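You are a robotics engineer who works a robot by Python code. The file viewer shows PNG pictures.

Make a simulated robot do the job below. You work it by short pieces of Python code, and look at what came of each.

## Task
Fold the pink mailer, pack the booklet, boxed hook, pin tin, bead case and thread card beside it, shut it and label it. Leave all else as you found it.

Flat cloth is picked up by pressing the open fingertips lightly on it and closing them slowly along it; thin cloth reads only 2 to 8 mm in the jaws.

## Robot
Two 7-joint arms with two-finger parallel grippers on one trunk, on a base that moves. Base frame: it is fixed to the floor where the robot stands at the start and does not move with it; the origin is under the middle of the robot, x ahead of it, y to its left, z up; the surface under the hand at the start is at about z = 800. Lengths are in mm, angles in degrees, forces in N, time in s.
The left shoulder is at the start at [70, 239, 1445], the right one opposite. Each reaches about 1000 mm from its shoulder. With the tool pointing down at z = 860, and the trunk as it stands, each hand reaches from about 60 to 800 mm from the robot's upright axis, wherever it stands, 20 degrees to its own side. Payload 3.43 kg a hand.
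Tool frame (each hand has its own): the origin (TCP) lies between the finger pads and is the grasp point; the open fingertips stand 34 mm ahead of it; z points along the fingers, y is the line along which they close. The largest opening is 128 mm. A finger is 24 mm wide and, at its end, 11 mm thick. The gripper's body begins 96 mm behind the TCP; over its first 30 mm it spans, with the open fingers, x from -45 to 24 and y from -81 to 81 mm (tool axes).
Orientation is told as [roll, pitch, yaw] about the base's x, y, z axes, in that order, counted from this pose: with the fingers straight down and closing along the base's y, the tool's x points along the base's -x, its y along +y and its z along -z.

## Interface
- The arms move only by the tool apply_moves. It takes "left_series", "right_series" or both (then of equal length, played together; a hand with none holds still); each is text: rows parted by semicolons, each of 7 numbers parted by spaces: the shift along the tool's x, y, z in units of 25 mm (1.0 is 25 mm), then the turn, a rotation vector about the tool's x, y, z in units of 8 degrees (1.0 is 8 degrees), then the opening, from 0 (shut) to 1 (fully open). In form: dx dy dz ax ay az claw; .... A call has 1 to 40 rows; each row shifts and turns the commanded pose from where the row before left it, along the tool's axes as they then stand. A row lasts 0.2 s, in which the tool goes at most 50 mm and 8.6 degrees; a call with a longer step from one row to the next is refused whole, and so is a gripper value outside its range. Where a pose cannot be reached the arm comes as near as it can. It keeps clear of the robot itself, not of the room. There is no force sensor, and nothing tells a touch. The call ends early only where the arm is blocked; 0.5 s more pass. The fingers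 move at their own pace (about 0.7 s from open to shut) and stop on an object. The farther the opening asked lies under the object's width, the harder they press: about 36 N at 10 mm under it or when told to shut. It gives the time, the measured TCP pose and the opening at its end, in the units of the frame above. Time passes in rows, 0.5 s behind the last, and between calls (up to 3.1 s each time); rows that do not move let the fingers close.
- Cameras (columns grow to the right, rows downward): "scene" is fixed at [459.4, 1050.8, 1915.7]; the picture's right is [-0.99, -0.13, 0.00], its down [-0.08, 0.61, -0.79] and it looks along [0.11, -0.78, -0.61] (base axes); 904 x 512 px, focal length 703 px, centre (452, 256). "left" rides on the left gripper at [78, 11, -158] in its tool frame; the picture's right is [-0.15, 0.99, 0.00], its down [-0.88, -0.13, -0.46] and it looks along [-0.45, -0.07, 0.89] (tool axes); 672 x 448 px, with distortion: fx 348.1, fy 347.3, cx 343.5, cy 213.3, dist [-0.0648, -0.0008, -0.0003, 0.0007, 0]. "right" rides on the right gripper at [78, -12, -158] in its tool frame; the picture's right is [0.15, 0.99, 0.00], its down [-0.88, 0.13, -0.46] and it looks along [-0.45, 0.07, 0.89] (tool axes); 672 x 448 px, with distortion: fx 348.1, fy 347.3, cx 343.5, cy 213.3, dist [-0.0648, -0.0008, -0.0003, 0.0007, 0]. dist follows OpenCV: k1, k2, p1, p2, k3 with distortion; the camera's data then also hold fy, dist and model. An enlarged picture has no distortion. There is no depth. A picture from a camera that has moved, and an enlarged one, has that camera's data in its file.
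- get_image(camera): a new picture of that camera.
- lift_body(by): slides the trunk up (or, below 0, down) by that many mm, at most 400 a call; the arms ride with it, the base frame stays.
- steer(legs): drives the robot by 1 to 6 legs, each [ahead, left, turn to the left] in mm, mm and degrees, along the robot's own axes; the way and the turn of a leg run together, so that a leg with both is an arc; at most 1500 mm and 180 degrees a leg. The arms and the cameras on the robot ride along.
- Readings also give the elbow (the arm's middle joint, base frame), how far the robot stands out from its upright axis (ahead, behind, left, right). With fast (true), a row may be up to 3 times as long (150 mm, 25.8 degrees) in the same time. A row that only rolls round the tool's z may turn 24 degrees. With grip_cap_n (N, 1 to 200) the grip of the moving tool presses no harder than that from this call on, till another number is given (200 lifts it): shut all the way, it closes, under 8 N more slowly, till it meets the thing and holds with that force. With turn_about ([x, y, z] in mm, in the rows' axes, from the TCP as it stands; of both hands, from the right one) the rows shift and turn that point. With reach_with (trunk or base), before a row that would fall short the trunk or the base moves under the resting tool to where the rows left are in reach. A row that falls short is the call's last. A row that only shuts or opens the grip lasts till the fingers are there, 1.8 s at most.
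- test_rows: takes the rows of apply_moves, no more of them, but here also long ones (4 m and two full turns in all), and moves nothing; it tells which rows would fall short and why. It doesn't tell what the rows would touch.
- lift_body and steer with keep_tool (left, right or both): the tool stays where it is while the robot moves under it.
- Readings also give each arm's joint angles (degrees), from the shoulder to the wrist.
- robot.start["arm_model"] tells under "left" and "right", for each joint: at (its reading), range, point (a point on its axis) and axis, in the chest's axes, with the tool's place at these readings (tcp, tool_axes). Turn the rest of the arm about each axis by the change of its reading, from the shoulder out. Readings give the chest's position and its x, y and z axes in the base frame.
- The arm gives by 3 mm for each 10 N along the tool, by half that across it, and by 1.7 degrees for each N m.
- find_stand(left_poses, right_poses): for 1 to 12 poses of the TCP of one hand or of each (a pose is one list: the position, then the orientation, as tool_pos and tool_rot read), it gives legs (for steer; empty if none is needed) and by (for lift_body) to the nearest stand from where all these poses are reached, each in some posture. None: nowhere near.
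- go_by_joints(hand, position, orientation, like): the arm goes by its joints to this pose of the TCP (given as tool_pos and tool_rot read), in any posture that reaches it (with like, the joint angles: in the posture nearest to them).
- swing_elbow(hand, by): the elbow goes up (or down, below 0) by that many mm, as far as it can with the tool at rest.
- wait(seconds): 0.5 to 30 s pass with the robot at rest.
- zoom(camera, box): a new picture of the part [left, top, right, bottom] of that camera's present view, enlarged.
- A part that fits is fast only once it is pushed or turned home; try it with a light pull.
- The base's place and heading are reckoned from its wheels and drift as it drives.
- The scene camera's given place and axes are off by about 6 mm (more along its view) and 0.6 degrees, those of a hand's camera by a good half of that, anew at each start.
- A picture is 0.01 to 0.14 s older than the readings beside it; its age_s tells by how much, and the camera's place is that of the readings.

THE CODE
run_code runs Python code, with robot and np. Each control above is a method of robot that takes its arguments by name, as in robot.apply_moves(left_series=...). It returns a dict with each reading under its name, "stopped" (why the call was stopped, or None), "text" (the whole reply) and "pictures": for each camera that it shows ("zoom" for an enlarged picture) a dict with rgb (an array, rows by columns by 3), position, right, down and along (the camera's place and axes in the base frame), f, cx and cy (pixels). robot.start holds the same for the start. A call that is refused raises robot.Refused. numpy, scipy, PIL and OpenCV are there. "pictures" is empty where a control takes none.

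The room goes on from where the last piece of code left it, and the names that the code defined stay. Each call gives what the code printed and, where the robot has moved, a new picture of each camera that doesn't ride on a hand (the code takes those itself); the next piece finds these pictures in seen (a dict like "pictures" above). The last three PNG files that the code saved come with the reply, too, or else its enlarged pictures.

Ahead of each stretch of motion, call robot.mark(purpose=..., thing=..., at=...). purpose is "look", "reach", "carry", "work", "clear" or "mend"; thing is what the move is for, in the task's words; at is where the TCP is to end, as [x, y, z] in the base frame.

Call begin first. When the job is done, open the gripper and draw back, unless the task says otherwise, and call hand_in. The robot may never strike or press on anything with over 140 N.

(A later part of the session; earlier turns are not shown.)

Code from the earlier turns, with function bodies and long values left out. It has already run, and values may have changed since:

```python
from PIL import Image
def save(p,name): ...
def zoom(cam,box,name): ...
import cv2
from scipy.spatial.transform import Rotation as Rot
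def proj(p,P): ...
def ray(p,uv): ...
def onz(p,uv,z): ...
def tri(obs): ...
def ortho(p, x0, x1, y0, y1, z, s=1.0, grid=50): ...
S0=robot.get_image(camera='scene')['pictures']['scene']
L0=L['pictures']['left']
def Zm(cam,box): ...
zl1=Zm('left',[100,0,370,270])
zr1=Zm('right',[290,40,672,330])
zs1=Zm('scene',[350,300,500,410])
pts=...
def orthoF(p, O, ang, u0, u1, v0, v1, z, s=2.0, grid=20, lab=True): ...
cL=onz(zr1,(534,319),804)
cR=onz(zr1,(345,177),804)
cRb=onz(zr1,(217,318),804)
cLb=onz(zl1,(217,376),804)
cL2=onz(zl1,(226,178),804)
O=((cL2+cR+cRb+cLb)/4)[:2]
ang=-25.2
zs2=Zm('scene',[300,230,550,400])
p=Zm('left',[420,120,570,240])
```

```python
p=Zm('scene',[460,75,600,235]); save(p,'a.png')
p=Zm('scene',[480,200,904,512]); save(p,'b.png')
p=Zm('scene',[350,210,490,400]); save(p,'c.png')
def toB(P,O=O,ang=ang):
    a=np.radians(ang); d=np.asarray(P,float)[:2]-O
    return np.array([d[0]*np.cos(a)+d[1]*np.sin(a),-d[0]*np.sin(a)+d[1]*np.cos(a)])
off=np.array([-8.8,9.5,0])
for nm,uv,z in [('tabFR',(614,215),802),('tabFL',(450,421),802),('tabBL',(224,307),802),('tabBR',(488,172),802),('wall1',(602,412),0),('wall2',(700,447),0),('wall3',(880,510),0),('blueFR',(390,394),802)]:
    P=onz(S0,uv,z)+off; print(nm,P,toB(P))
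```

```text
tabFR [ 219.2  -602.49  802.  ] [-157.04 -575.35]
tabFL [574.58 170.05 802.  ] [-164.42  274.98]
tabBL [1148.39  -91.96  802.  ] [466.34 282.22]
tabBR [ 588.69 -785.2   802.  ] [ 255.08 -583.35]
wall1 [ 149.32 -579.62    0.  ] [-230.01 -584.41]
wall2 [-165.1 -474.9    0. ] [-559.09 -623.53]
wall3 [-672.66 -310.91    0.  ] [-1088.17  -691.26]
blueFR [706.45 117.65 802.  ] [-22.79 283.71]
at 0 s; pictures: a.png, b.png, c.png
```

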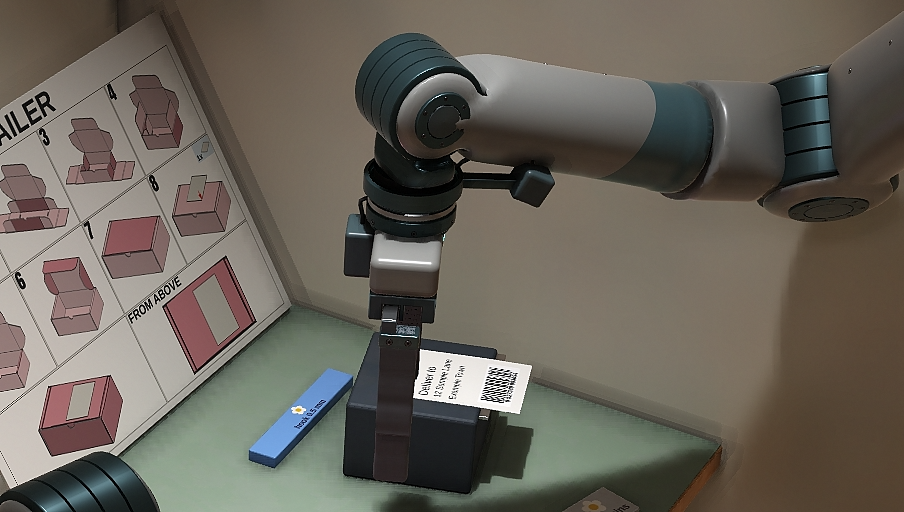

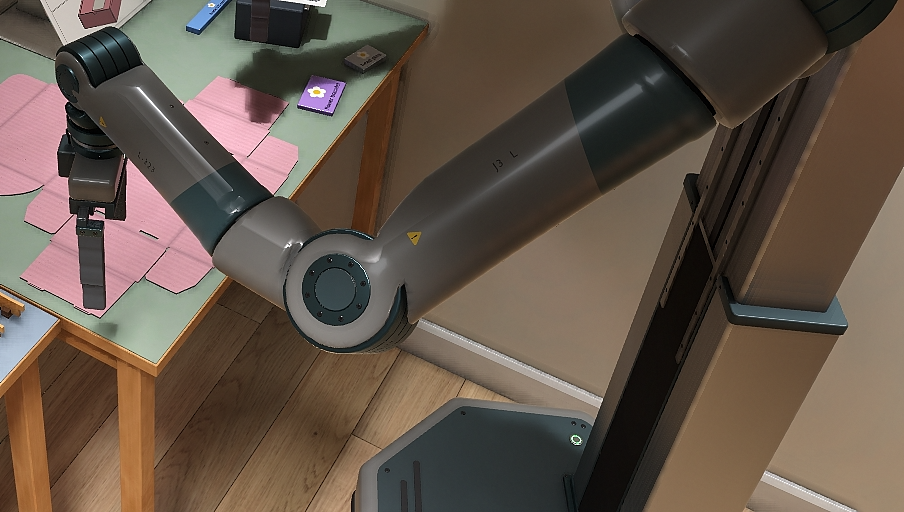

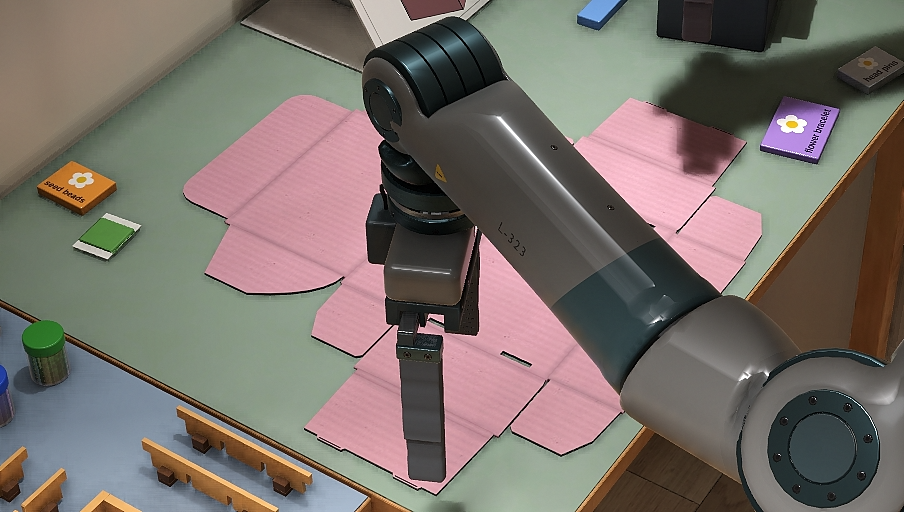

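```python
from scipy.optimize import least_squares
AM=robot.start['arm_model']
R0m=np.diag([-1.,1,-1])
def rpy2R(r): return Rot.from_euler('xyz',r,degrees=True).as_matrix()@R0m
def R2rpy(Rm): return Rot.from_matrix(Rm@R0m).as_euler('xyz',degrees=True)
def fk(h,q):
    m=AM[h]; Rm=np.eye(3); t=np.zeros(3); pts=[]
    for i in range(7):
        p=np.array(m['point'][i]); a=np.array(m['axis'][i]); a=a/np.linalg.norm(a)
        pts.append(Rm@p+t)
        Ri=Rot.from_rotvec(a*np.radians(q[i]-m['at'][i])).as_matrix()
        t=Rm@(p-Ri@p)+t; Rm=Rm@Ri
    return Rm@np.array(m['tcp'])+t, Rm@np.array(m['tool_axes']).T, np.array(pts)
def ik(h,p,Rt,q0=None,w=0.02):
    m=AM[h]; rg=np.array(m['range']); q0=np.array(m['at'] if q0 is None else q0,float)
    def f(q):
        P,Rm,_=fk(h,q)
        return np.r_[P-p,200*Rot.from_matrix(Rm@Rt.T).as_rotvec(),w*(q-q0)]
    s=least_squares(f,np.clip(q0,rg[:,0]+3.1,rg[:,1]-3.1),bounds=(rg[:,0]+3,rg[:,1]-3))
    return s.x,np.linalg.norm(s.fun[:6]),fk(h,s.x)[2]
def ori(yaw=0,tu=0,tv=0):
    # yaw about vertical, then top of hand leans by tu toward +u and tv toward +v (box frame)
    return (Rot.from_rotvec(np.radians([-tv,tu,0]))*Rot.from_euler('z',yaw,degrees=True)).as_matrix()@R0m
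cands={'frontR':('right',(-95,-30,34),ori(90,-4,0)),'holdL':('left',(20,50,34),ori(-90,0,20)),'tuckL':('left',(292,40,36),ori(-90,4,0)),'tuckR':('right',(292,-30,36),ori(90,4,0)),
'wingL':('left',(225,120,36),ori(0,0,4)),'wingR':('right',(225,-120,36),ori(0,0,-4)),'sideR':('right',(0,-210,36),ori(0,0,-4)),'sideRup':('right',(0,-108,160),ori(0,0,0)),'sideRin':('right',(0,-40,120),ori(0,0,0)),
'bead':('left',(435,131,36),ori(0,0,0)),'pin':('right',(-107,-433,36),ori(0,0,0)),'hook':('right',(177,-415,36),ori(90,0,0)),'lidtop':('left',(60,30,280),ori(-90,0,0))}
for su,sv,dz in [(-520,30,0),(-450,30,0),(-450,30,-100),(-400,30,-50)]:
    print('stand',su,sv,dz)
    for k,(h,p,Rt) in cands.items():
        pc=np.array(p,float)-np.array([su+6,sv,1444.7+dz-802])
        q,e,pts=ik(h,pc,Rt); print('  ',k,np.round(q),'err',round(e,1),'elbow',np.round(pts[3]+np.array([su+6,sv,1444.7+dz-802])))
# finger profile in the tool frame
def tool_of(r,h): return np.array(r[h+'_tool_pos']),rpy2R(r[h+'_tool_rot'])
pt,Rt=tool_of(robot.start,'left')
pz=Zm('left',[420,120,660,330])
ys=np.arange(40,110,0.125); zs=np.arange(-100,45,0.125)
Yg,Zg=np.meshgrid(ys,zs,indexing='ij')
Pw=pt+np.stack([np.full_like(Yg,12),Yg,Zg],-1)@Rt.T
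uv=proj(pz,Pw).astype(np.float32); im=cv2.remap(pz['rgb'],uv[...,0],uv[...,1],cv2.INTER_CUBIC)
im=(255*(im/255.)**0.5).astype(np.uint8).copy()
for y in range(40,110,10):
    cv2.putText(im,str(y),(0,int((y-40)*8)+4),0,0.4,(255,0,0),1)
    for z in range(-100,45,10): cv2.circle(im,(int((z+100)*8),int((y-40)*8)),2,(255,0,0),-1)
for z in range(-100,45,10): cv2.putText(im,str(z),(int((z+100)*8),20),0,0.4,(255,0,0),1)
Image.fromarray(im).save('a.png')
```

```text
stand -520 30 0
   frontR [ 25.  21. -66. 102.  27. -92. -24.] err 0.0 elbow [-264. -332.  276.]
   holdL [ 37.  20. -67.  82.  54. -67. -39.] err 0.0 elbow [-191.  387.  320.]
   tuckL [ 60. -11. -63.  10.  53. -55. -68.] err 75.0 elbow [-84. 159. 447.]
   tuckR [ 58.  -9. -41.  10.  33. -58. -73.] err 66.2 elbow [ -78. -121.  446.]
   wingL [ 58.  -7. -50.  10.  46. -62.  14.] err 9.6 elbow [-80. 197. 437.]
   wingR [ 57.  -3. -33.  10.  33. -65.   7.] err 4.0 elbow [ -76. -169.  435.]
   sideR [ 17.  25. -31.  92.  33. -92.  29.] err 0.0 elbow [-304. -374.  274.]
   sideRup [  28.   20.  -41.  105.   35. -112.   47.] err 0.0 elbow [-232. -333.  295.]
   sideRin [  26.   10.  -41.   97.   25. -110.   45.] err 0.0 elbow [-242. -260.  271.]
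   bead [ 60.  -5. -42.  10.  34. -43.  14.] err 148.0 elbow [-69. 211. 453.]
   pin [ -2.  46. -16.  99.  43. -83.  17.] err 0.0 elbow [-430. -509.  338.]
   hook [ 48.  24. -37.  29.  45. -72. -95.] err 0.1 elbow [-132. -365.  399.]
   lidtop [  59.   12.  -65.   93.   59. -107.  -20.] err 0.0 elbow [-78. 328. 434.]
stand -450 30 0
   frontR [ 20.  23. -70. 111.  23. -94. -18.] err 0.0 elbow [-230. -347.  265.]
   holdL [ 34.  24. -72.  94.  49. -66. -29.] err 0.0 elbow [-145.  420.  315.]
   tuckL [ 58. -13. -58.  10.  47. -63. -67.] err 32.6 elbow [-20. 150. 441.]
   tuckR [ 57. -10. -40.  10.  32. -65. -73.] err 23.5 elbow [ -13. -113.  440.]
   wingL [ 45.   7. -52.  50.  41. -78.  32.] err 0.0 elbow [-63. 294. 354.]
   wingR [ 39.   8. -35.  54.  31. -83.  22.] err 0.0 elbow [ -88. -249.  330.]
   sideR [  9.  28. -30. 103.  32. -93.  33.] err 0.0 elbow [-293. -396.  267.]
   sideRup [  25.   25.  -47.  117.   38. -112.   58.] err 0.0 elbow [-189. -369.  294.]
   sideRin [  21.   14.  -46.  109.   26. -112.   52.] err 0.0 elbow [-209. -287.  257.]
   bead [ 60.  -5. -51.  10.  43. -49.  15.] err 99.4 elbow [ -2. 206. 448.]
   pin [-15.  48. -10. 107.  42. -80.  20.] err 0.0 elbow [-422. -523.  354.]
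   hook [ 36.  35. -40.  59.  49. -78. -81.] err 0.0 elbow [-147. -439.  365.]
   lidtop [  56.   14.  -67.  106.   60. -110.  -10.] err 0.0 elbow [-22. 342. 415.]
stand -450 30 -100
   frontR [  25.   23.  -68.  124.   30. -109.  -13.] err 0.0 elbow [-193. -346.  182.]
   holdL [ 38.  27. -68. 107.  53. -78. -22.] err 0.0 elbow [-125.  436.  239.]
   tuckL [ 65. -14. -54.  10.  47. -76. -67.] err 4.5 elbow [  2. 144. 391.]
   tuckR [ 60.  -6. -45.  26.  37. -84. -67.] err 0.1 elbow [   0. -143.  353.]
   wingL [ 47.  11. -50.  67.  44. -92.  38.] err 0.0 elbow [-53. 329. 269.]
   wingR [ 41.  11. -34.  70.  34. -98.  28.] err 0.0 elbow [ -82. -276.  241.]
   sideR [  12.   30.  -27.  116.   38. -108.   39.] err 0.0 elbow [-269. -411.  181.]
   sideRup [  44.   32.  -59.  125.   59. -112.   76.] err 0.0 elbow [-102. -411.  285.]
   sideRin [  41.   22.  -62.  118.   51. -112.   77.] err 0.0 elbow [ -98. -345.  249.]
   bead [ 67.  -6. -46.  10.  40. -60.  14.] err 69.9 elbow [ 19. 202. 397.]
   pin [-17.  50.   1. 120.  48. -94.  22.] err 0.0 elbow [-429. -536.  270.]
   hook [ 37.  41. -37.  74.  52. -90. -75.] err 0.0 elbow [-155. -477.  294.]
   lidtop [  68.   14.  -68.  109.   74. -112.   -2.] err 0.0 elbow [ 18. 344. 398.]
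stand -400 30 -50
   frontR [  19.   24.  -72.  123.   22. -104.  -12.] err 0.0 elbow [-189. -355.  215.]
   holdL [ 34.  28. -74. 109.  47. -72. -18.] err 0.0 elbow [-102.  446.  274.]
   tuckL [ 56.  -5. -62.  34.  49. -80. -55.] err 0.0 elbow [ 31. 208. 368.]
   tuckR [ 51.   0. -50.  43.  39. -86. -59.] err 0.0 elbow [  16. -186.  339.]
   wingL [ 40.  13. -52.  73.  41. -90.  42.] err 0.0 elbow [-41. 345. 284.]
   wingR [ 33.  13. -35.  76.  32. -96.  30.] err 0.0 elbow [ -77. -288.  255.]
   sideR [   4.   31.  -28.  117.   33. -101.   38.] err 0.0 elbow [-274. -418.  223.]
   sideRup [  34.   32.  -59.  129.   50. -112.   76.] err 0.0 elbow [-104. -412.  290.]
   sideRin [  31.   22.  -62.  121.   41. -112.   75.] err 0.0 elbow [-106. -344.  253.]
   bead [ 63.  -6. -56.  10.  49. -60.  15.] err 50.6 elbow [ 57. 200. 419.]
   pin [-27.  48.   2. 119.  43. -86.  20.] err 0.0 elbow [-429. -525.  321.]
   hook [ 29.  44. -38.  79.  52. -84. -72.] err 0.0 elbow [-148. -491.  326.]
   lidtop [  61.   14.  -70.  117.   69. -112.    3.] err 0.0 elbow [ 47. 348. 401.]
at 0 s; pictures: a.png
```

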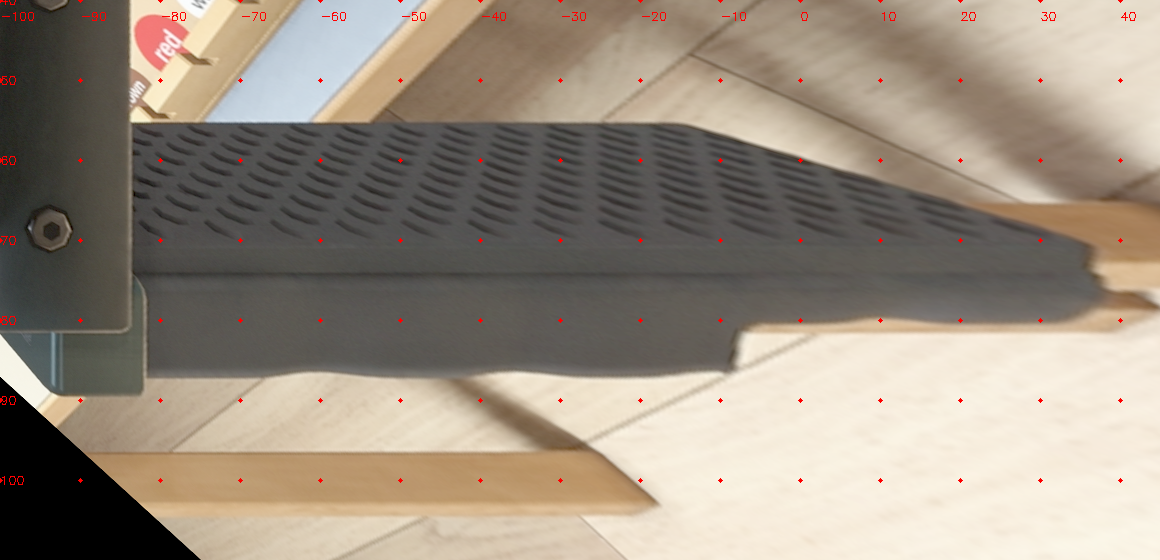

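```python
def overlay(p,polys,col=(255,0,0),gam=1.0,im=None):
    if im is None: im=(255*(p['rgb']/255.)**gam).astype(np.uint8).copy()
    for pl in polys:
        pl=np.asarray(pl,float)
        q=np.concatenate([np.linspace(pl[i],pl[i+1],8) for i in range(len(pl)-1)])
        uv=proj(p,q)
        if (uv[:,0]<-5000).any(): continue
        cv2.polylines(im,[np.round(uv*16).astype(np.int32)],False,col,1,cv2.LINE_AA,4)
    return im
FZ={}
ims=[]
for h,boxes in (('left',([130,160,280,260],[420,125,570,225])),('right',([130,120,280,220],[410,160,560,260]))):
    pt,Rt=tool_of(robot.start,h); row=[]
    for i,b in enumerate(boxes):
        p=Zm(h,b); FZ[h,i]=p
        polys=[pt+np.array([[12,s*64,-60],[12,s*64,34],[-12,s*64,34],[-12,s*64,-60]])@Rt.T for s in (-1,1)]
        row.append(overlay(p,polys,gam=0.5))
    Image.fromarray(np.hstack(row)).save(h+'.png')
```

```text
at 0 s; pictures: left.png, right.png
```

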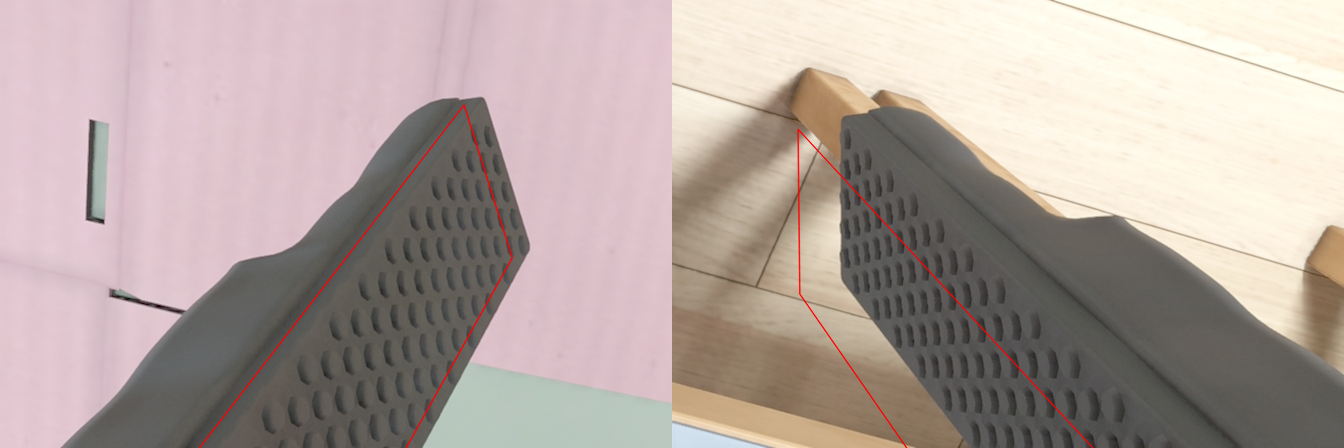

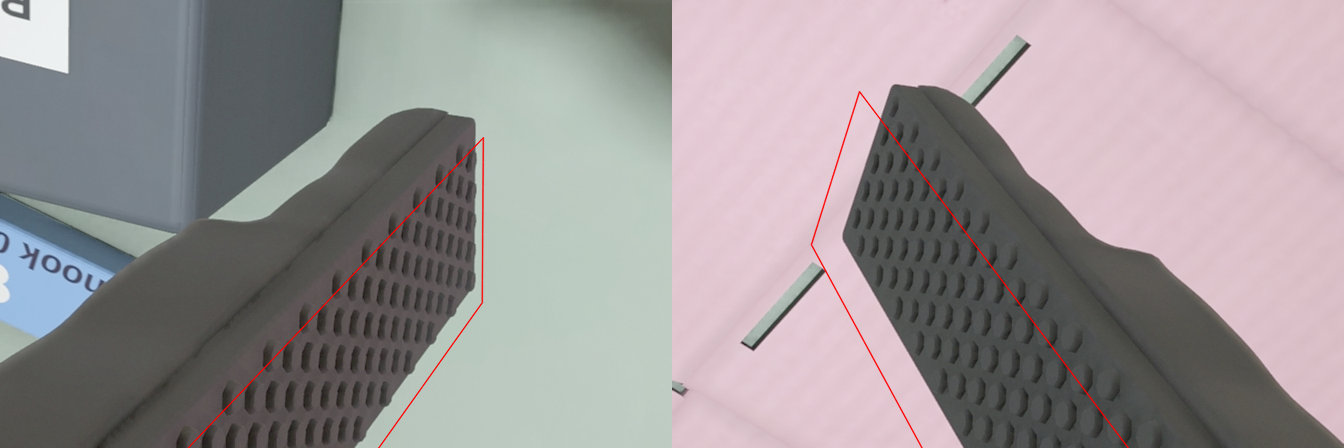

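```python
SC={}
for h,cs in (('left',[(104,354),(204,348),(484,317),(602,300)]),('right',[(95,303),(219,321),(511,352),(613,360)])):
    row=[]
    for i,c in enumerate(cs):
        p=Zm(h,[c[0]-56,c[1]-37,c[0]+56,c[1]+37]); SC[h,i]=p
        im=(255*(p['rgb']/255.)**0.45).astype(np.uint8)
        row.append(im[124:324,186:486])
    Image.fromarray(np.hstack(row)).save(h+'.png')
```

```text
at 0 s; pictures: left.png, right.png
```

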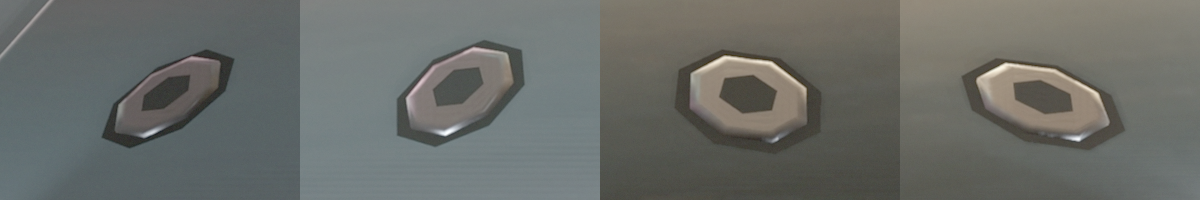

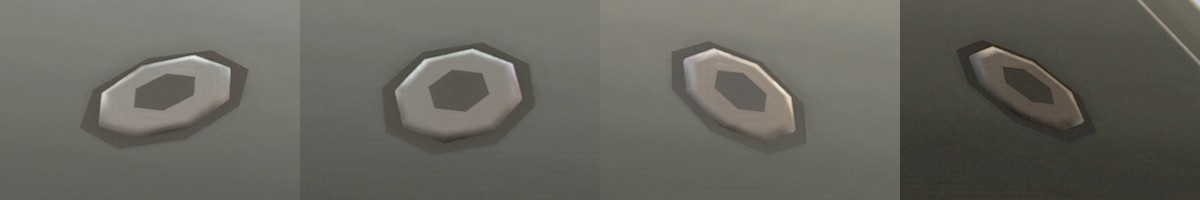

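```python
def adj(p,c,Rt=None):
    # c: 3 shift (camera axes, mm), 3 rotation (camera axes, deg)
    q=dict(p); A=np.stack([p['right'],p['down'],p['along']],1)
    U_,_,V_=np.linalg.svd(A); A=U_@V_
    q['position']=np.array(p['position'])+A@np.array(c[:3])
    B=A@Rot.from_rotvec(np.radians(c[3:6])).as_matrix()
    q['right'],q['down'],q['along']=B[:,0],B[:,1],B[:,2]; return q
scr={'left':[(166,92),(158,87),(148,94),(143,97)],'right':[(164,92),(157,90),(140,89),(128,85)]}
tips={'left':[((484,97),(530,248),(410,447)),((169,116),(170,280),(294,447))],'right':[((475,119),(475,287),(358,447)),((221,85),(170,238),(291,447))]}
common=[((215,230),(494,345),(540,201)),((226,178),(534,319),(596,237)),((461,256),(628,402),(402,433)),((342,122),(638,310),(617,365))]
def perp(p,uv,X):
    o,d=ray(p,uv); return np.cross(X-o,d)
def res(x):
    c={'left':x[0:6],'right':x[6:12],'scene':x[12:18]}; sx,sz,ya,yb,half,zt,xw=x[18:25]; zz=x[25]; r=[]
    for h in ('left','right'):
        pt,Rt=tool_of(robot.start,h)
        for i,y in enumerate((-ya,-yb,yb,ya)):
            r+=list(perp(adj(SC[h,i],c[h]),(scr[h][i][0]+186,scr[h][i][1]+124),pt+Rt@np.array([sx,y,sz]))/0.15)
        for i,s in enumerate((-1,1)):
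            p=adj(FZ[h,i],c[h])
            r+=list(perp(p,tips[h][i][0],pt+Rt@np.array([xw,s*half,zt]))/0.3)
            r+=list(perp(p,tips[h][i][1],pt+Rt@np.array([-xw,s*half,zt]))/0.3)
            o,d=ray(p,tips[h][i][2]); n=np.cross(d,Rt[:,2]); n/=np.linalg.norm(n)
            r.append((pt+Rt@np.array([-xw,s*half,zt])-o)@n/0.3)
        r+=list(c[h][:3]/2.5)+list(c[h][3:]/0.25)
    r+=list(c['scene'][:3]/5)+list(c['scene'][3:]/0.45)
    for k,(a,b,s) in enumerate(common):
        X=np.r_[x[26+2*k:28+2*k],zz]
        r+=list(perp(adj(zl1,c['left']),a,X)/1.0)+list(perp(adj(zr1,c['right']),b,X)/1.0)+list(perp(adj(zs1,c['scene']),s,X)/1.0)
    r+=[(half-64)/0.7,(zt-34)/0.7,(xw-12)/0.5,(sx-24)/3]
    return np.array(r)
x0=np.r_[np.zeros(18),24,-90,60,35,64,34,12,804,617,-40,587,-21,657,110,567,58]
s=least_squares(res,x0); x=s.x
print(x[:6],x[6:12],x[12:18],x[18:26],x[26:],np.sqrt(np.mean(s.fun**2)))
print(np.sqrt(np.diag(np.linalg.inv(s.jac.T@s.jac))))
CAL={'left':x[0:6],'right':x[6:12],'scene':x[12:18]}
```

```text
[-3.86  1.9   0.81  0.08 -0.05 -0.04] [-2.4   0.88  4.79 -0.08  0.17 -0.24] [ 1.34  0.74 -0.13 -0.14  0.22 -0.12] [  22.56 -105.38   54.55   29.95   65.26   33.7    11.76  803.93] [617.34 -44.59 588.18 -25.19 657.36 105.44 568.23  53.15] 0.5150053249774321
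[0.35 0.6  1.39 0.15 0.1  0.08 0.44 0.59 1.36 0.15 0.12 0.07 4.55 4.57
 4.75 0.17 0.18 0.36 1.1  1.43 1.17 0.65 0.45 0.68 0.13 1.63 1.01 0.88
 0.99 0.87 1.04 0.84 0.98 0.85]
at 0 s; pictures: none, as the robot has not moved
```

```python
def pic(cam):
    return adj(robot.get_image(camera=cam)['pictures'][cam],CAL[cam])
def Z(cam,box): return adj(Zm(cam,box),CAL[cam])
S0c=adj(S0,CAL['scene'])
O=np.array([606.9,-153.0])
pb=Z('scene',[540,400,780,512]); save(pb,'a.png')
pl=Z('scene',[300,370,560,512]); save(pl,'b.png')
zs3=Z('scene',[210,160,630,430])
Image.fromarray(orthoF(zs3,O,ang,-200,500,-620,320,802,1.2,grid=50)).save('c.png')
```

```text
at 0 s; pictures: a.png, b.png, c.png
```

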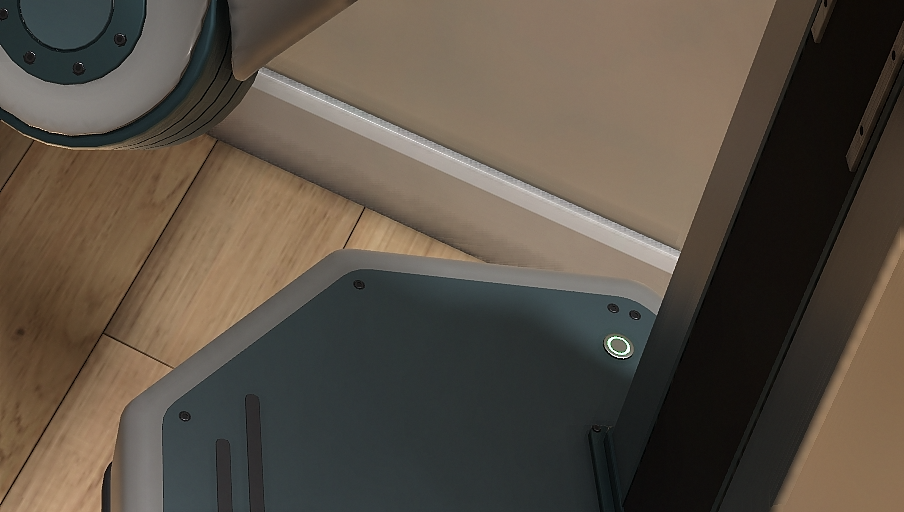

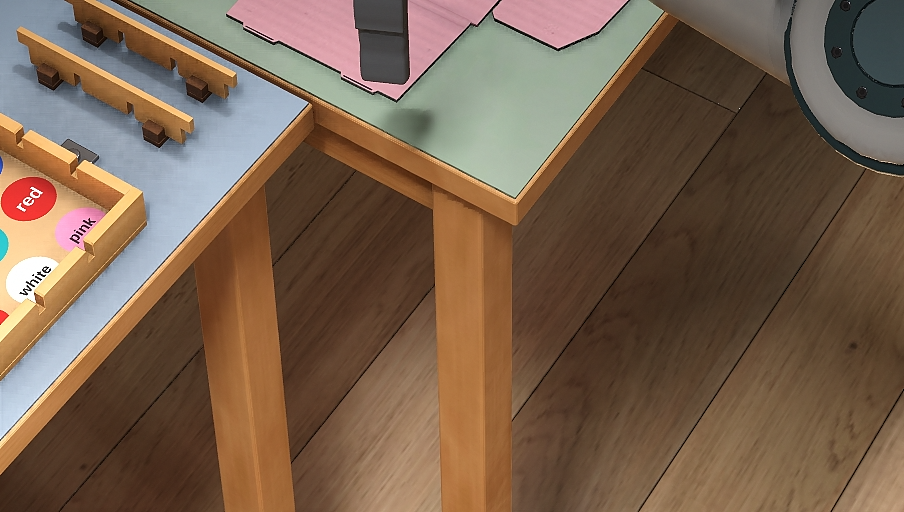

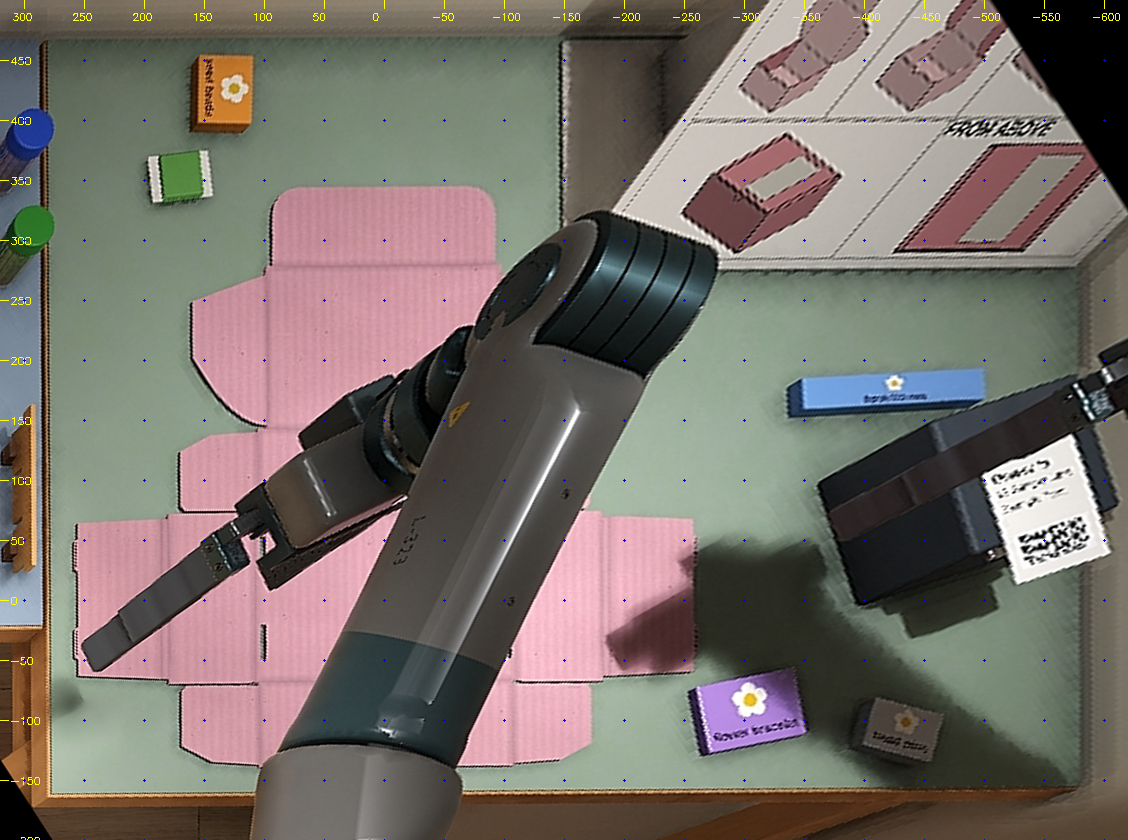

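```python
for z in (200,250,300,350):
    print(z,[onz(pb,uv,z)[:2].round() for uv in [(340,250),(122,410),(630,281),(112,511)]])
for uv in [(210,135),(365,207),(490,262)]:
    print('wall foot',toB(onz(pb,uv,0),O))
for uv in [(260,68),(680,250)]:
    print('skirting top',[toB(onz(pb,uv,z),O).round() for z in (60,80,100,120)])
print('robot now',toB([1.9,0.6],O))
print(robot.test_rows(right_series='0 0 -1 0 0 0 1')['text'])
```

```text
200 [array([ 100., -308.]), array([ 270., -139.]), array([-122., -308.]), array([277., -54.])]
250 [array([ 110., -268.]), array([ 275., -104.]), array([-105., -269.]), array([282., -22.])]
300 [array([ 120., -228.]), array([281., -70.]), array([ -88., -229.]), array([288.,  10.])]
350 [array([ 131., -189.]), array([286., -35.]), array([ -72., -189.]), array([293.,  42.])]
wall foot [-215.99 -573.51]
wall foot [-364.98 -573.39]
wall foot [-478.5  -576.44]
skirting top [array([-236., -620.]), array([-241., -602.]), array([-245., -584.]), array([-250., -566.])]
skirting top [array([-615., -626.]), array([-616., -608.]), array([-616., -591.]), array([-616., -573.])]
robot now [-612.82 -118.62]
every row is in reach
at 0 s; pictures: scene
```

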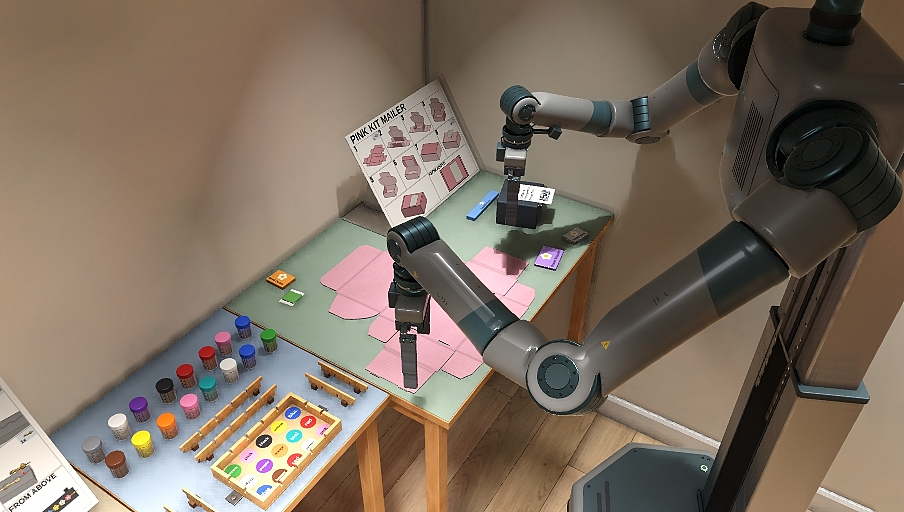

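```python
def toW(b,O_=None,ang_=None):
    O_=O if O_ is None else O_; a=np.radians(ang if ang_ is None else ang_)
    return np.array([O_[0]+b[0]*np.cos(a)-b[1]*np.sin(a),O_[1]+b[0]*np.sin(a)+b[1]*np.cos(a),b[2]+ZT])
ZT=802.0
robot.mark(purpose='reach',thing='pink mailer',at=[float(v) for v in toW([219,198,185])])
r=robot.steer(legs=[[226,124,-25.2]]); print(r['text'])
last=r
print(toB(r['robot x, y, heading'][:2],O))
L1=pic('left');R1=pic('right'); save(L1,'l.png'); save(R1,'r.png')
```

```text
time_s: 2.8
left_tool_pos: [892.6, -72.4, 986.8]
left_tool_rot: [0.2, 0.2, -25.6]
left_gripper_width: 128.0
left_joint angles: [45.5, 19.9, -48.9, 84.5, 45.2, -102.9, 43.6]
left_elbow: [746.2, 230.9, 1171.1]
right_tool_pos: [535.6, -485.6, 985.6]
right_tool_rot: [0.1, 0.1, -25.6]
right_gripper_width: 128.0
right_joint angles: [17.0, 41.4, -19.2, 110.2, 46.9, -108.1, 29.0]
right_elbow: [204.7, -477.6, 1141.8]
trunk travel left (down, up): [-925.0, 15.0]
robot x, y, heading: [249.1, 68.5, -25.5]
stands out: [694.0, 299.0, 447.0, 602.0]
chest position: [253.9, 67.7, 1444.3]
chest axes: [[0.9017, -0.4323, -0.0032], [0.4323, 0.9017, 0.0009], [0.0025, -0.0022, 1.0]]
[-418.06   48.08]
at 3 s; pictures: scene, l.png, r.png
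```

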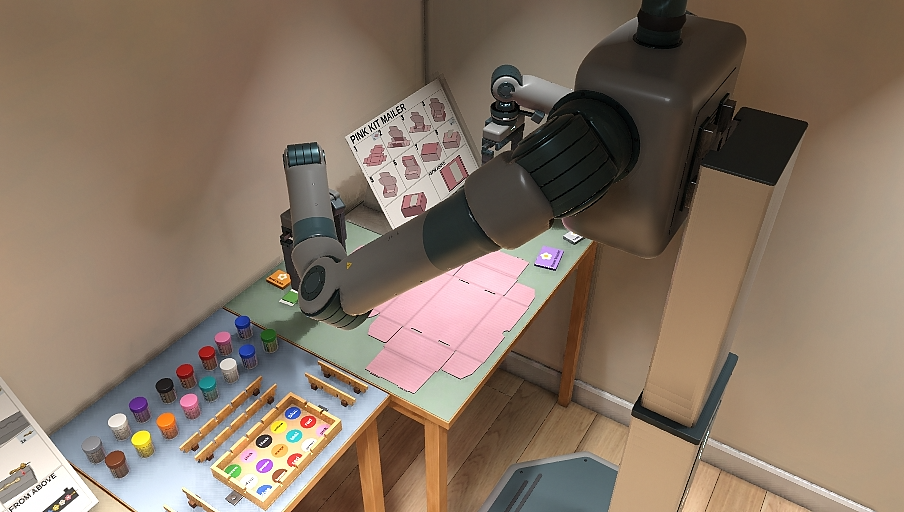

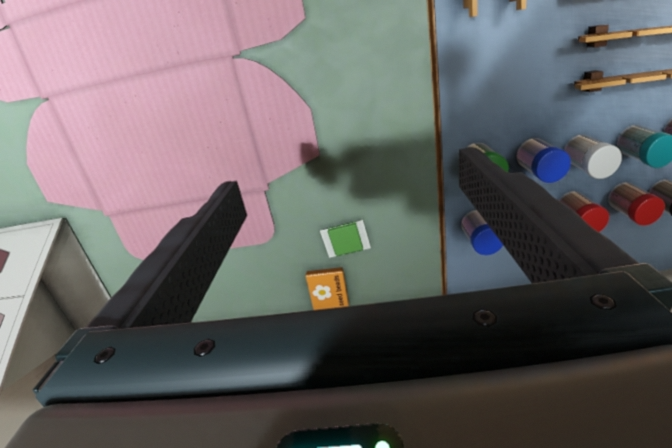

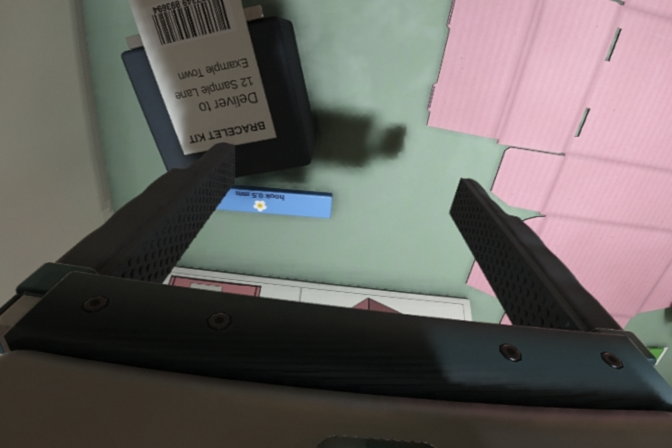

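```python
def blank_lines(h=2.0):
    P=[]
    for s in (1,-1):
        P+= [[(-141,0),(-141,106*s),(-139,106*s),(-136,146*s),(-123,171*s),(-72,171*s),(-72,106*s)],
             [(141,97*s),(141,106*s),(139,106*s),(136,146*s),(123,171*s),(72,171*s),(72,106*s)],
             [(-71,108.5*s),(-71,181*s),(-67,181*s),(-63.5,256*s),(63.5,256*s),(67,181*s),(71,181*s),(71,108.5*s)],
             [(22,100*s),(51,100*s),(51,104.5*s),(22,104.5*s),(22,100*s)],[(-22,100*s),(-51,100*s),(-51,104.5*s),(-22,104.5*s),(-22,100*s)],
             [(200,161*s),(247,161*s),(270,97*s),(276,97*s),(276,93*s),(322,93*s),(342,73*s),(342,0)]]
    return [[toW([a,b,h]) for a,b in pl] for pl in P]
zl2=Z('left',[0,0,390,290]); zr2=Z('right',[400,0,672,240]); zs4=Z('scene',[350,240,560,400])
Image.fromarray(overlay(zl2,blank_lines(),col=(0,0,255))).save('a.png')
Image.fromarray(overlay(zr2,blank_lines(),col=(0,0,255))).save('b.png')
Image.fromarray(overlay(zs4,blank_lines(),col=(0,0,255))).save('c.png')
IT={'beadthread':Z('left',[280,205,410,320]),'label':Z('right',[100,0,340,230]),'s_right':Z('scene',[510,220,600,280])}
```

```text
at 3 s; pictures: a.png, b.png, c.png
```

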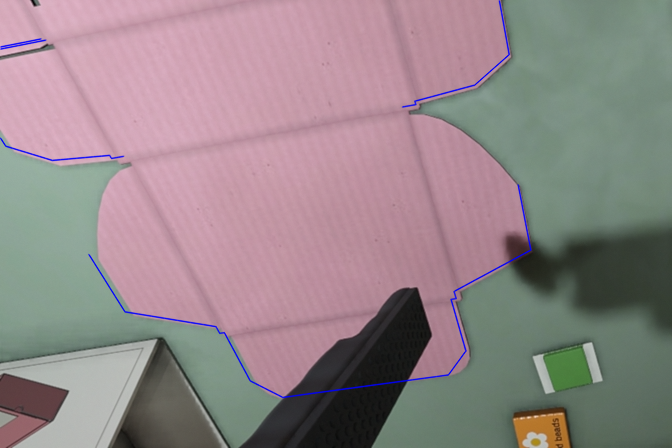

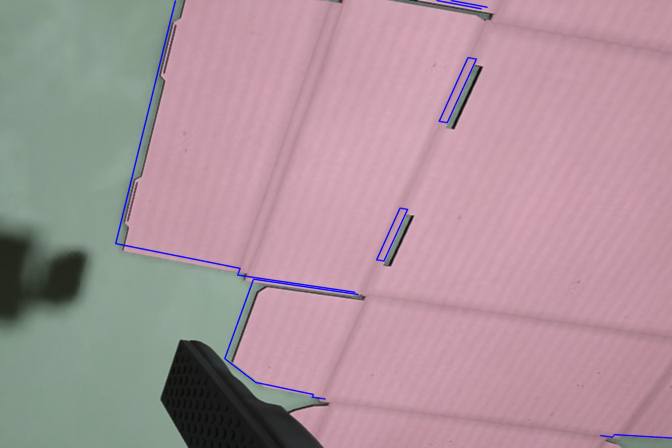

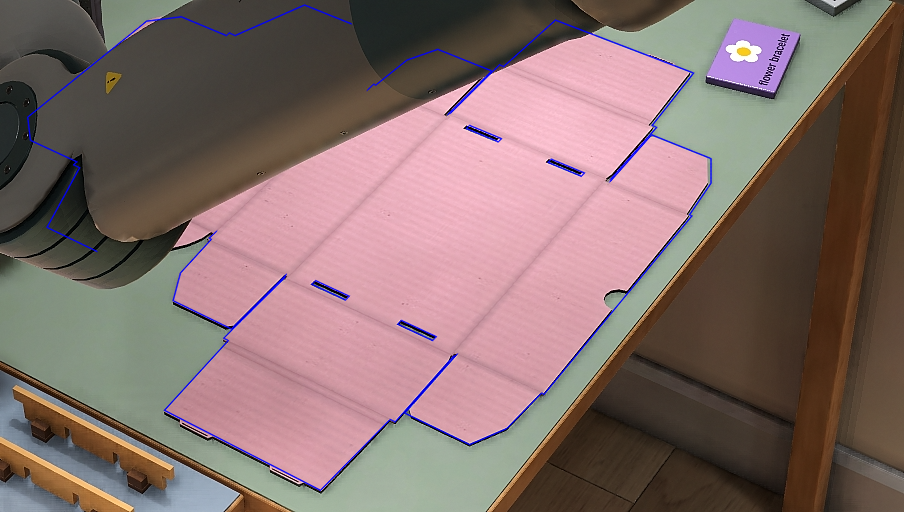

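```python
from scipy.spatial.transform import Slerp
O=O+np.array([3*np.cos(np.radians(ang))-3*np.sin(np.radians(ang)),3*np.sin(np.radians(ang))+3*np.cos(np.radians(ang))])
def Rb(): return Rot.from_euler('z',ang,degrees=True).as_matrix()
def W(pb,Rbx,w,q=(0,0,0)):
    """world waypoint: tool point q is at box point pb, box-frame orientation Rbx, opening w mm"""
    Rw=Rb()@Rbx; return (toW(pb)-Rw@np.array(q,float),Rw,float(w))
def B3(P): return np.r_[toB(P,O,ang),P[2]-ZT]
CMD={h:(*tool_of(last,h),128.0) for h in ('left','right')}
def plan(segs,cmd=None):
    """segs: list of dict(left=wp,right=wp,v=mm/row,n=rows)"""
    cur=dict(CMD if cmd is None else cmd); rows={'left':[],'right':[]}; used=set(); trace=[]
    for sg in segs:
        n=sg.get('n',1)
        for h in ('left','right'):
            if sg.get(h) is not None:
                used.add(h); p,Rm,w=sg[h]; p0,R0_,w0=cur[h]
                rv=np.degrees(Rot.from_matrix(R0_.T@Rm).as_rotvec())
                lim=20 if np.hypot(rv[0],rv[1])<1e-3 else sg.get('a',8.2)
                n=max(n,int(np.ceil(np.linalg.norm(p-p0)/sg.get('v',45)-1e-6)),int(np.ceil(np.linalg.norm(rv)/lim-1e-6)))
        st=dict(cur)
        for i in range(1,n+1):
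            for h in ('left','right'):
                p0,R0_,w0=st[h]; p,Rm,w=sg[h] if sg.get(h) is not None else st[h]
                t=i/n; pi=p0+(p-p0)*t; Ri=R0_@Rot.from_rotvec(Rot.from_matrix(R0_.T@Rm).as_rotvec()*t).as_matrix()
                wi=w if sg.get('jump') else w0+(w-w0)*t
                pc,Rc,_=cur[h]
                d=Rc.T@(pi-pc)/25; a=np.degrees(Rot.from_matrix(Rc.T@Ri).as_rotvec())/8
                rows[h].append(' '.join('%.5f'%v for v in (*d,*a,min(1,max(0,wi/128)))))
                cur[h]=(pi,Ri,wi)
            trace.append(dict(cur))
    return {h:rows[h] for h in used},cur,trace
def status(r=None):
    r=r or last
    for h in ('left','right'):
        p,Rm=tool_of(r,h); pc,Rc,w=CMD[h]
        print(h,'tcp',B3(p).round(1),'err',(Rb().T@(p-pc)).round(1),'rot err',np.degrees(Rb().T@Rot.from_matrix(Rm@Rc.T).as_rotvec()).round(1),'w',r[h+'_gripper_width'],'/%.0f'%w,'q',np.round(r[h+'_joint angles']).astype(int).tolist(),'elb',B3(np.array(r[h+'_elbow'])).round())
def test(segs):
    rows,cur,tr=plan(segs); n=len(tr)
    t=robot.test_rows(**{h+'_series':'; '.join(v[:40]) for h,v in rows.items()})['text']; print(n,'rows:',t); return 'every row is in reach' in t
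def go(segs,quiet=False,**kw):
    global last,CMD
    rows,cur,tr=plan(segs); n=len(tr)
    k=int(np.ceil(n/40)); m=int(np.ceil(n/k))
    for i in range(0,n,m):
        r=robot.apply_moves(**{h+'_series':'; '.join(v[i:i+m]) for h,v in rows.items()},**kw); last=r
        CMD=dict(tr[min(n,i+m)-1])
        if r['stopped'] or 'short' in r['text']:
            print('STOPPED',r['stopped'],r['text']); status(r); raise RuntimeError('stopped')
    if not quiet: print('t',r['time_s'],n,'rows'); status(r)
    return r
def mark(purpose,thing,wp): robot.mark(purpose=purpose,thing=thing,at=[round(float(v),1) for v in wp[0]])
TIP=(0,0,34)
RLh=ori(-90,0,35); RRf=ori(90,-2.5,0)
wl=W((22,25,45),RLh,30,(12,0,34)); wr=W((-146,-10,40),RRf,100,(0,50,34))
segs=[dict(left=wl,right=wr)]
if test(segs):
    mark('reach','pink mailer',wr); r=go(segs); print(r['text']); print(r['pictures'].keys())
    L2=pic('left');R2=pic('right')
    Image.fromarray(overlay(L2,blank_lines(),col=(0,0,255))).save('l.png');Image.fromarray(overlay(R2,blank_lines(),col=(0,0,255))).save('r.png')
```

```text
12 rows: every row is in reach
t 6.5 12 rows
left tcp [21.  36.7 78.3] err [-1.   2.  -1.4] rot err [ 0.  -0.2  0.1] w 29.9 /30 q [29, 29, -68, 103, 55, -57, -31] elb [-145.  466.  312.]
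right tcp [-97.6  -7.5  75.6] err [-0.1  2.5 -0.5] rot err [-0.   0.2  0.1] w 99.9 /100 q [24, 24, -76, 120, 27, -101, -10] elb [-182. -334.  274.]
time_s: 6.5
left_tool_pos: [645.5, -127.3, 880.3]
left_tool_rot: [0.2, -35.0, -115.2]
left_gripper_width: 29.9
left_joint angles: [29.3, 28.8, -67.6, 102.8, 54.7, -57.3, -31.0]
left_elbow: [678.0, 331.6, 1113.9]
right_tool_pos: [519.4, -116.8, 877.6]
right_tool_rot: [-2.3, 0.0, 64.9]
right_gripper_width: 99.9
right_joint angles: [23.9, 23.5, -75.5, 119.6, 27.1, -100.7, -9.9]
right_elbow: [303.8, -376.4, 1076.4]
left joints allow a turn about the tool's z of: [260.0, -240.0]
right joints allow a turn about the tool's z of: [170.0, -220.0]
trunk travel left (down, up): [-925.0, 15.0]
robot x, y, heading: [249.1, 68.6, -25.5]
stands out: [507.0, 299.0, 498.0, 453.0]
chest position: [254.5, 68.0, 1444.9]
chest axes: [[0.9017, -0.4323, -0.0028], [0.4323, 0.9017, -0.0002], [0.0026, -0.0011, 1.0]]
dict_keys([])
at 7 s; pictures: scene, l.png, r.png
```

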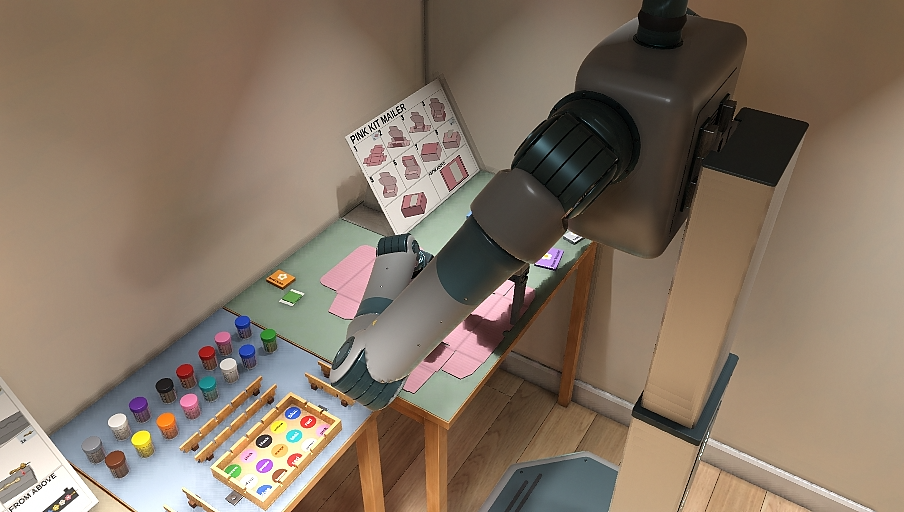

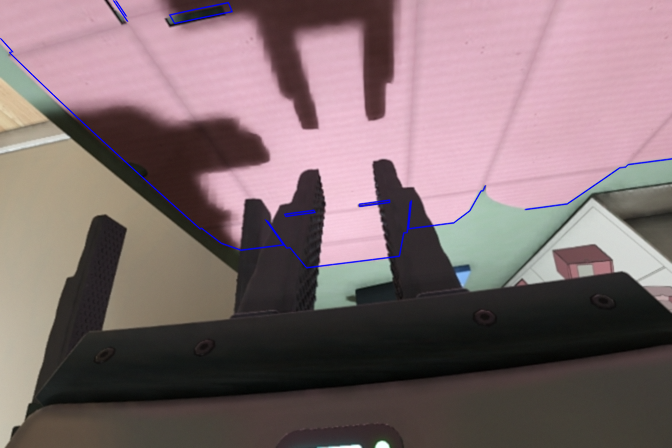

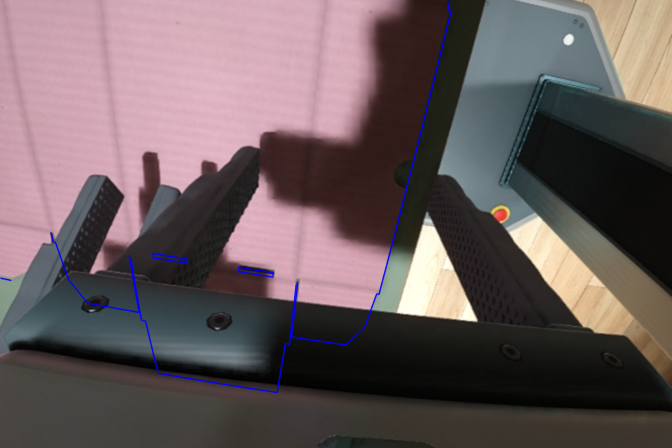

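```python
def read():
    global last
    r=robot.get_image(camera='scene'); 
    if 'left_tool_pos' in r: last=r
    return r
r=read(); print([k for k in r.keys()]); status()
def sync(*hs):
    for h in hs or ('left','right'): CMD[h]=(*tool_of(last,h),CMD[h][2])
za=Z('right',[240,0,520,320]); zb=Z('left',[60,0,620,250])
Image.fromarray((255*(orthoF(za,O,ang,-180,-40,-80,140,804,5,grid=10)/255.)**0.6).astype(np.uint8)).save('a.png')
Image.fromarray(orthoF(L2,O,ang,-160,200,-260,130,804,2.6,grid=20)).save('b.png')
```

```text
['stopped', 'text', 'taken', 'pictures']
left tcp [21.  36.7 78.3] err [-1.   2.  -1.4] rot err [ 0.  -0.2  0.1] w 29.9 /30 q [29, 29, -68, 103, 55, -57, -31] elb [-145.  466.  312.]
right tcp [-97.6  -7.5  75.6] err [-0.1  2.5 -0.5] rot err [-0.   0.2  0.1] w 99.9 /100 q [24, 24, -76, 120, 27, -101, -10] elb [-182. -334.  274.]
at 7 s; pictures: a.png, b.png
```

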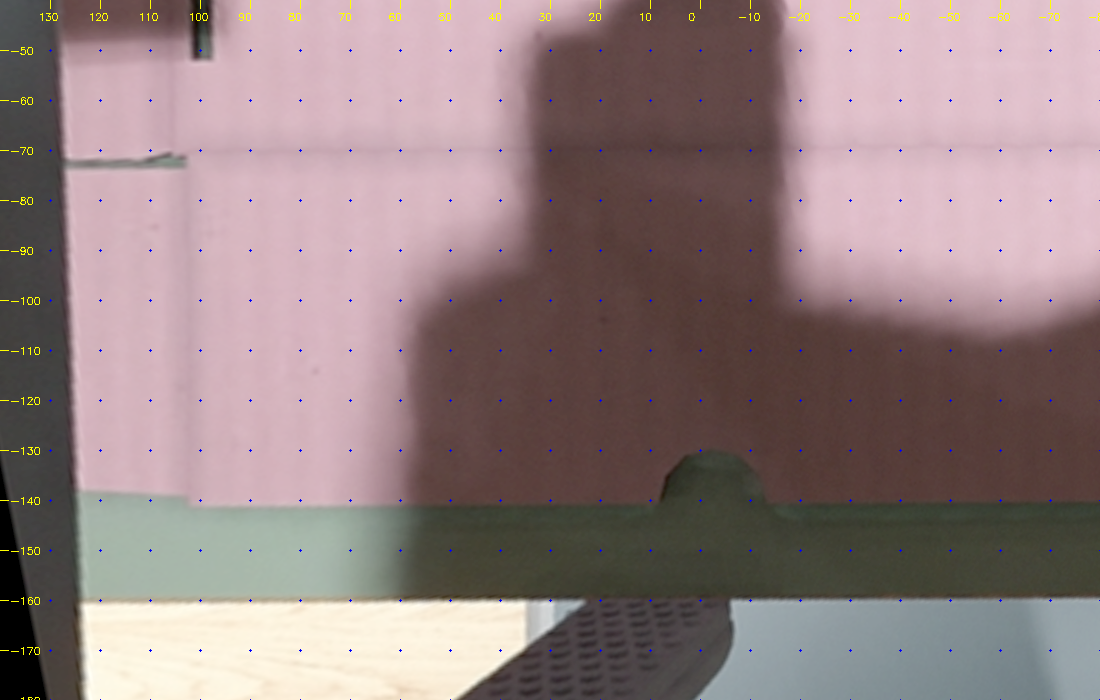

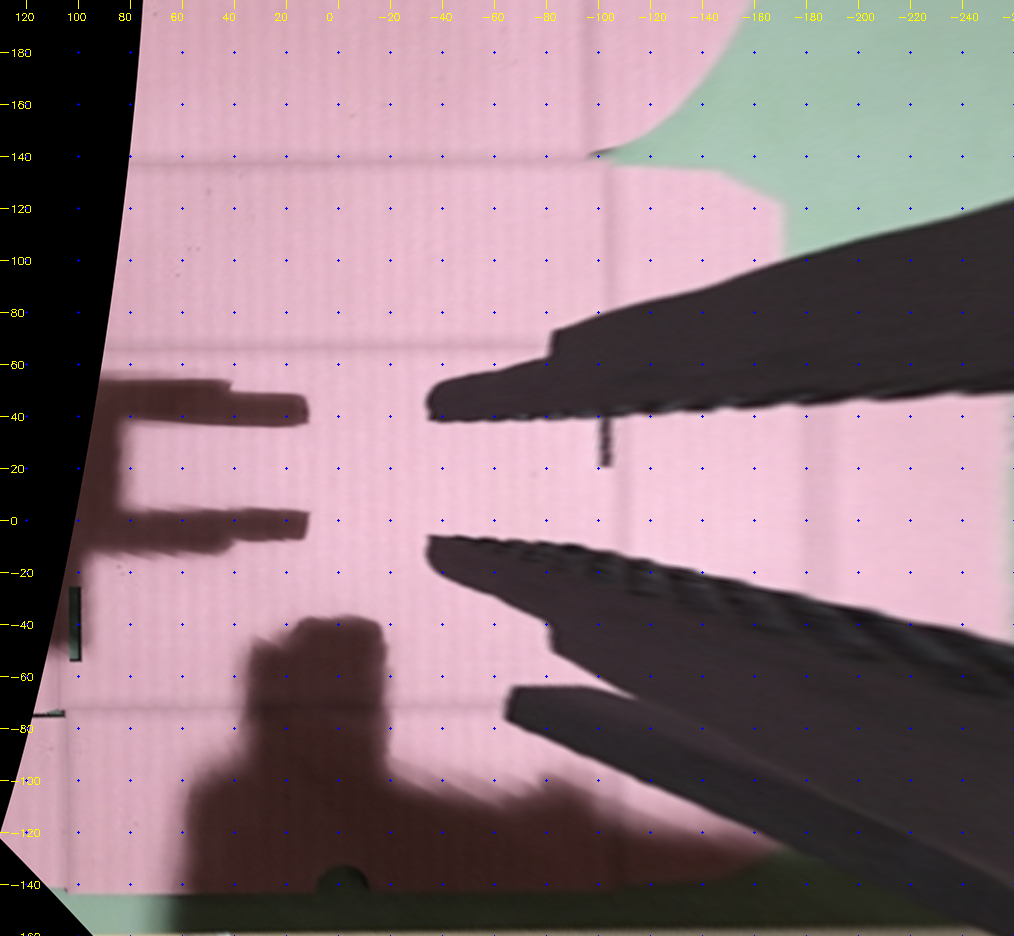

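```python
sync()
O=toW([0,-2,0])[:2]; ang=-25.0
QR=(0,50,34)
wl=W((22,14,-2.5),RLh,30,(12,0,34)); wr=W((-145,-24,-0.8),RRf,100,QR)
segs=[dict(left=W((22,14,8),RLh,30,(12,0,34)),right=W((-145,-24,8),RRf,100,QR),v=20),dict(left=wl,right=wr,v=4)]
if test(segs):
    mark('reach','pink mailer front wall',wr); r=go(segs)
def tipB(h,q):
    p,Rm=tool_of(last,h); return B3(p+Rm@np.array(q,float))
print(tipB('left',(12,0,34)),tipB('right',QR))
save(Z('right',[380,120,540,240]),'a.png'); save(Z('left',[270,110,450,230]),'b.png'); save(Z('scene',[480,290,560,345]),'c.png')
```

```text
5 rows: every row is in reach
t 8.0 5 rows
left tcp [21.5 23.  36.2] err [-0.5 -0.6  4. ] rot err [-0.2 -0.2 -0.2] w 29.9 /30 q [28, 25, -69, 95, 54, -53, -35] elb [-148.  447.  293.]
right tcp [-97.4 -26.2  36.3] err [-0.8 -2.2  1. ] rot err [-0.2 -0.3  0.1] w 99.9 /100 q [22, 26, -76, 115, 25, -94, -12] elb [-198. -352.  279.]
[21.61 13.24  1.5 ] [-145.65  -26.45   -0.1 ]
at 8 s; pictures: scene, a.png, b.png, c.png
```

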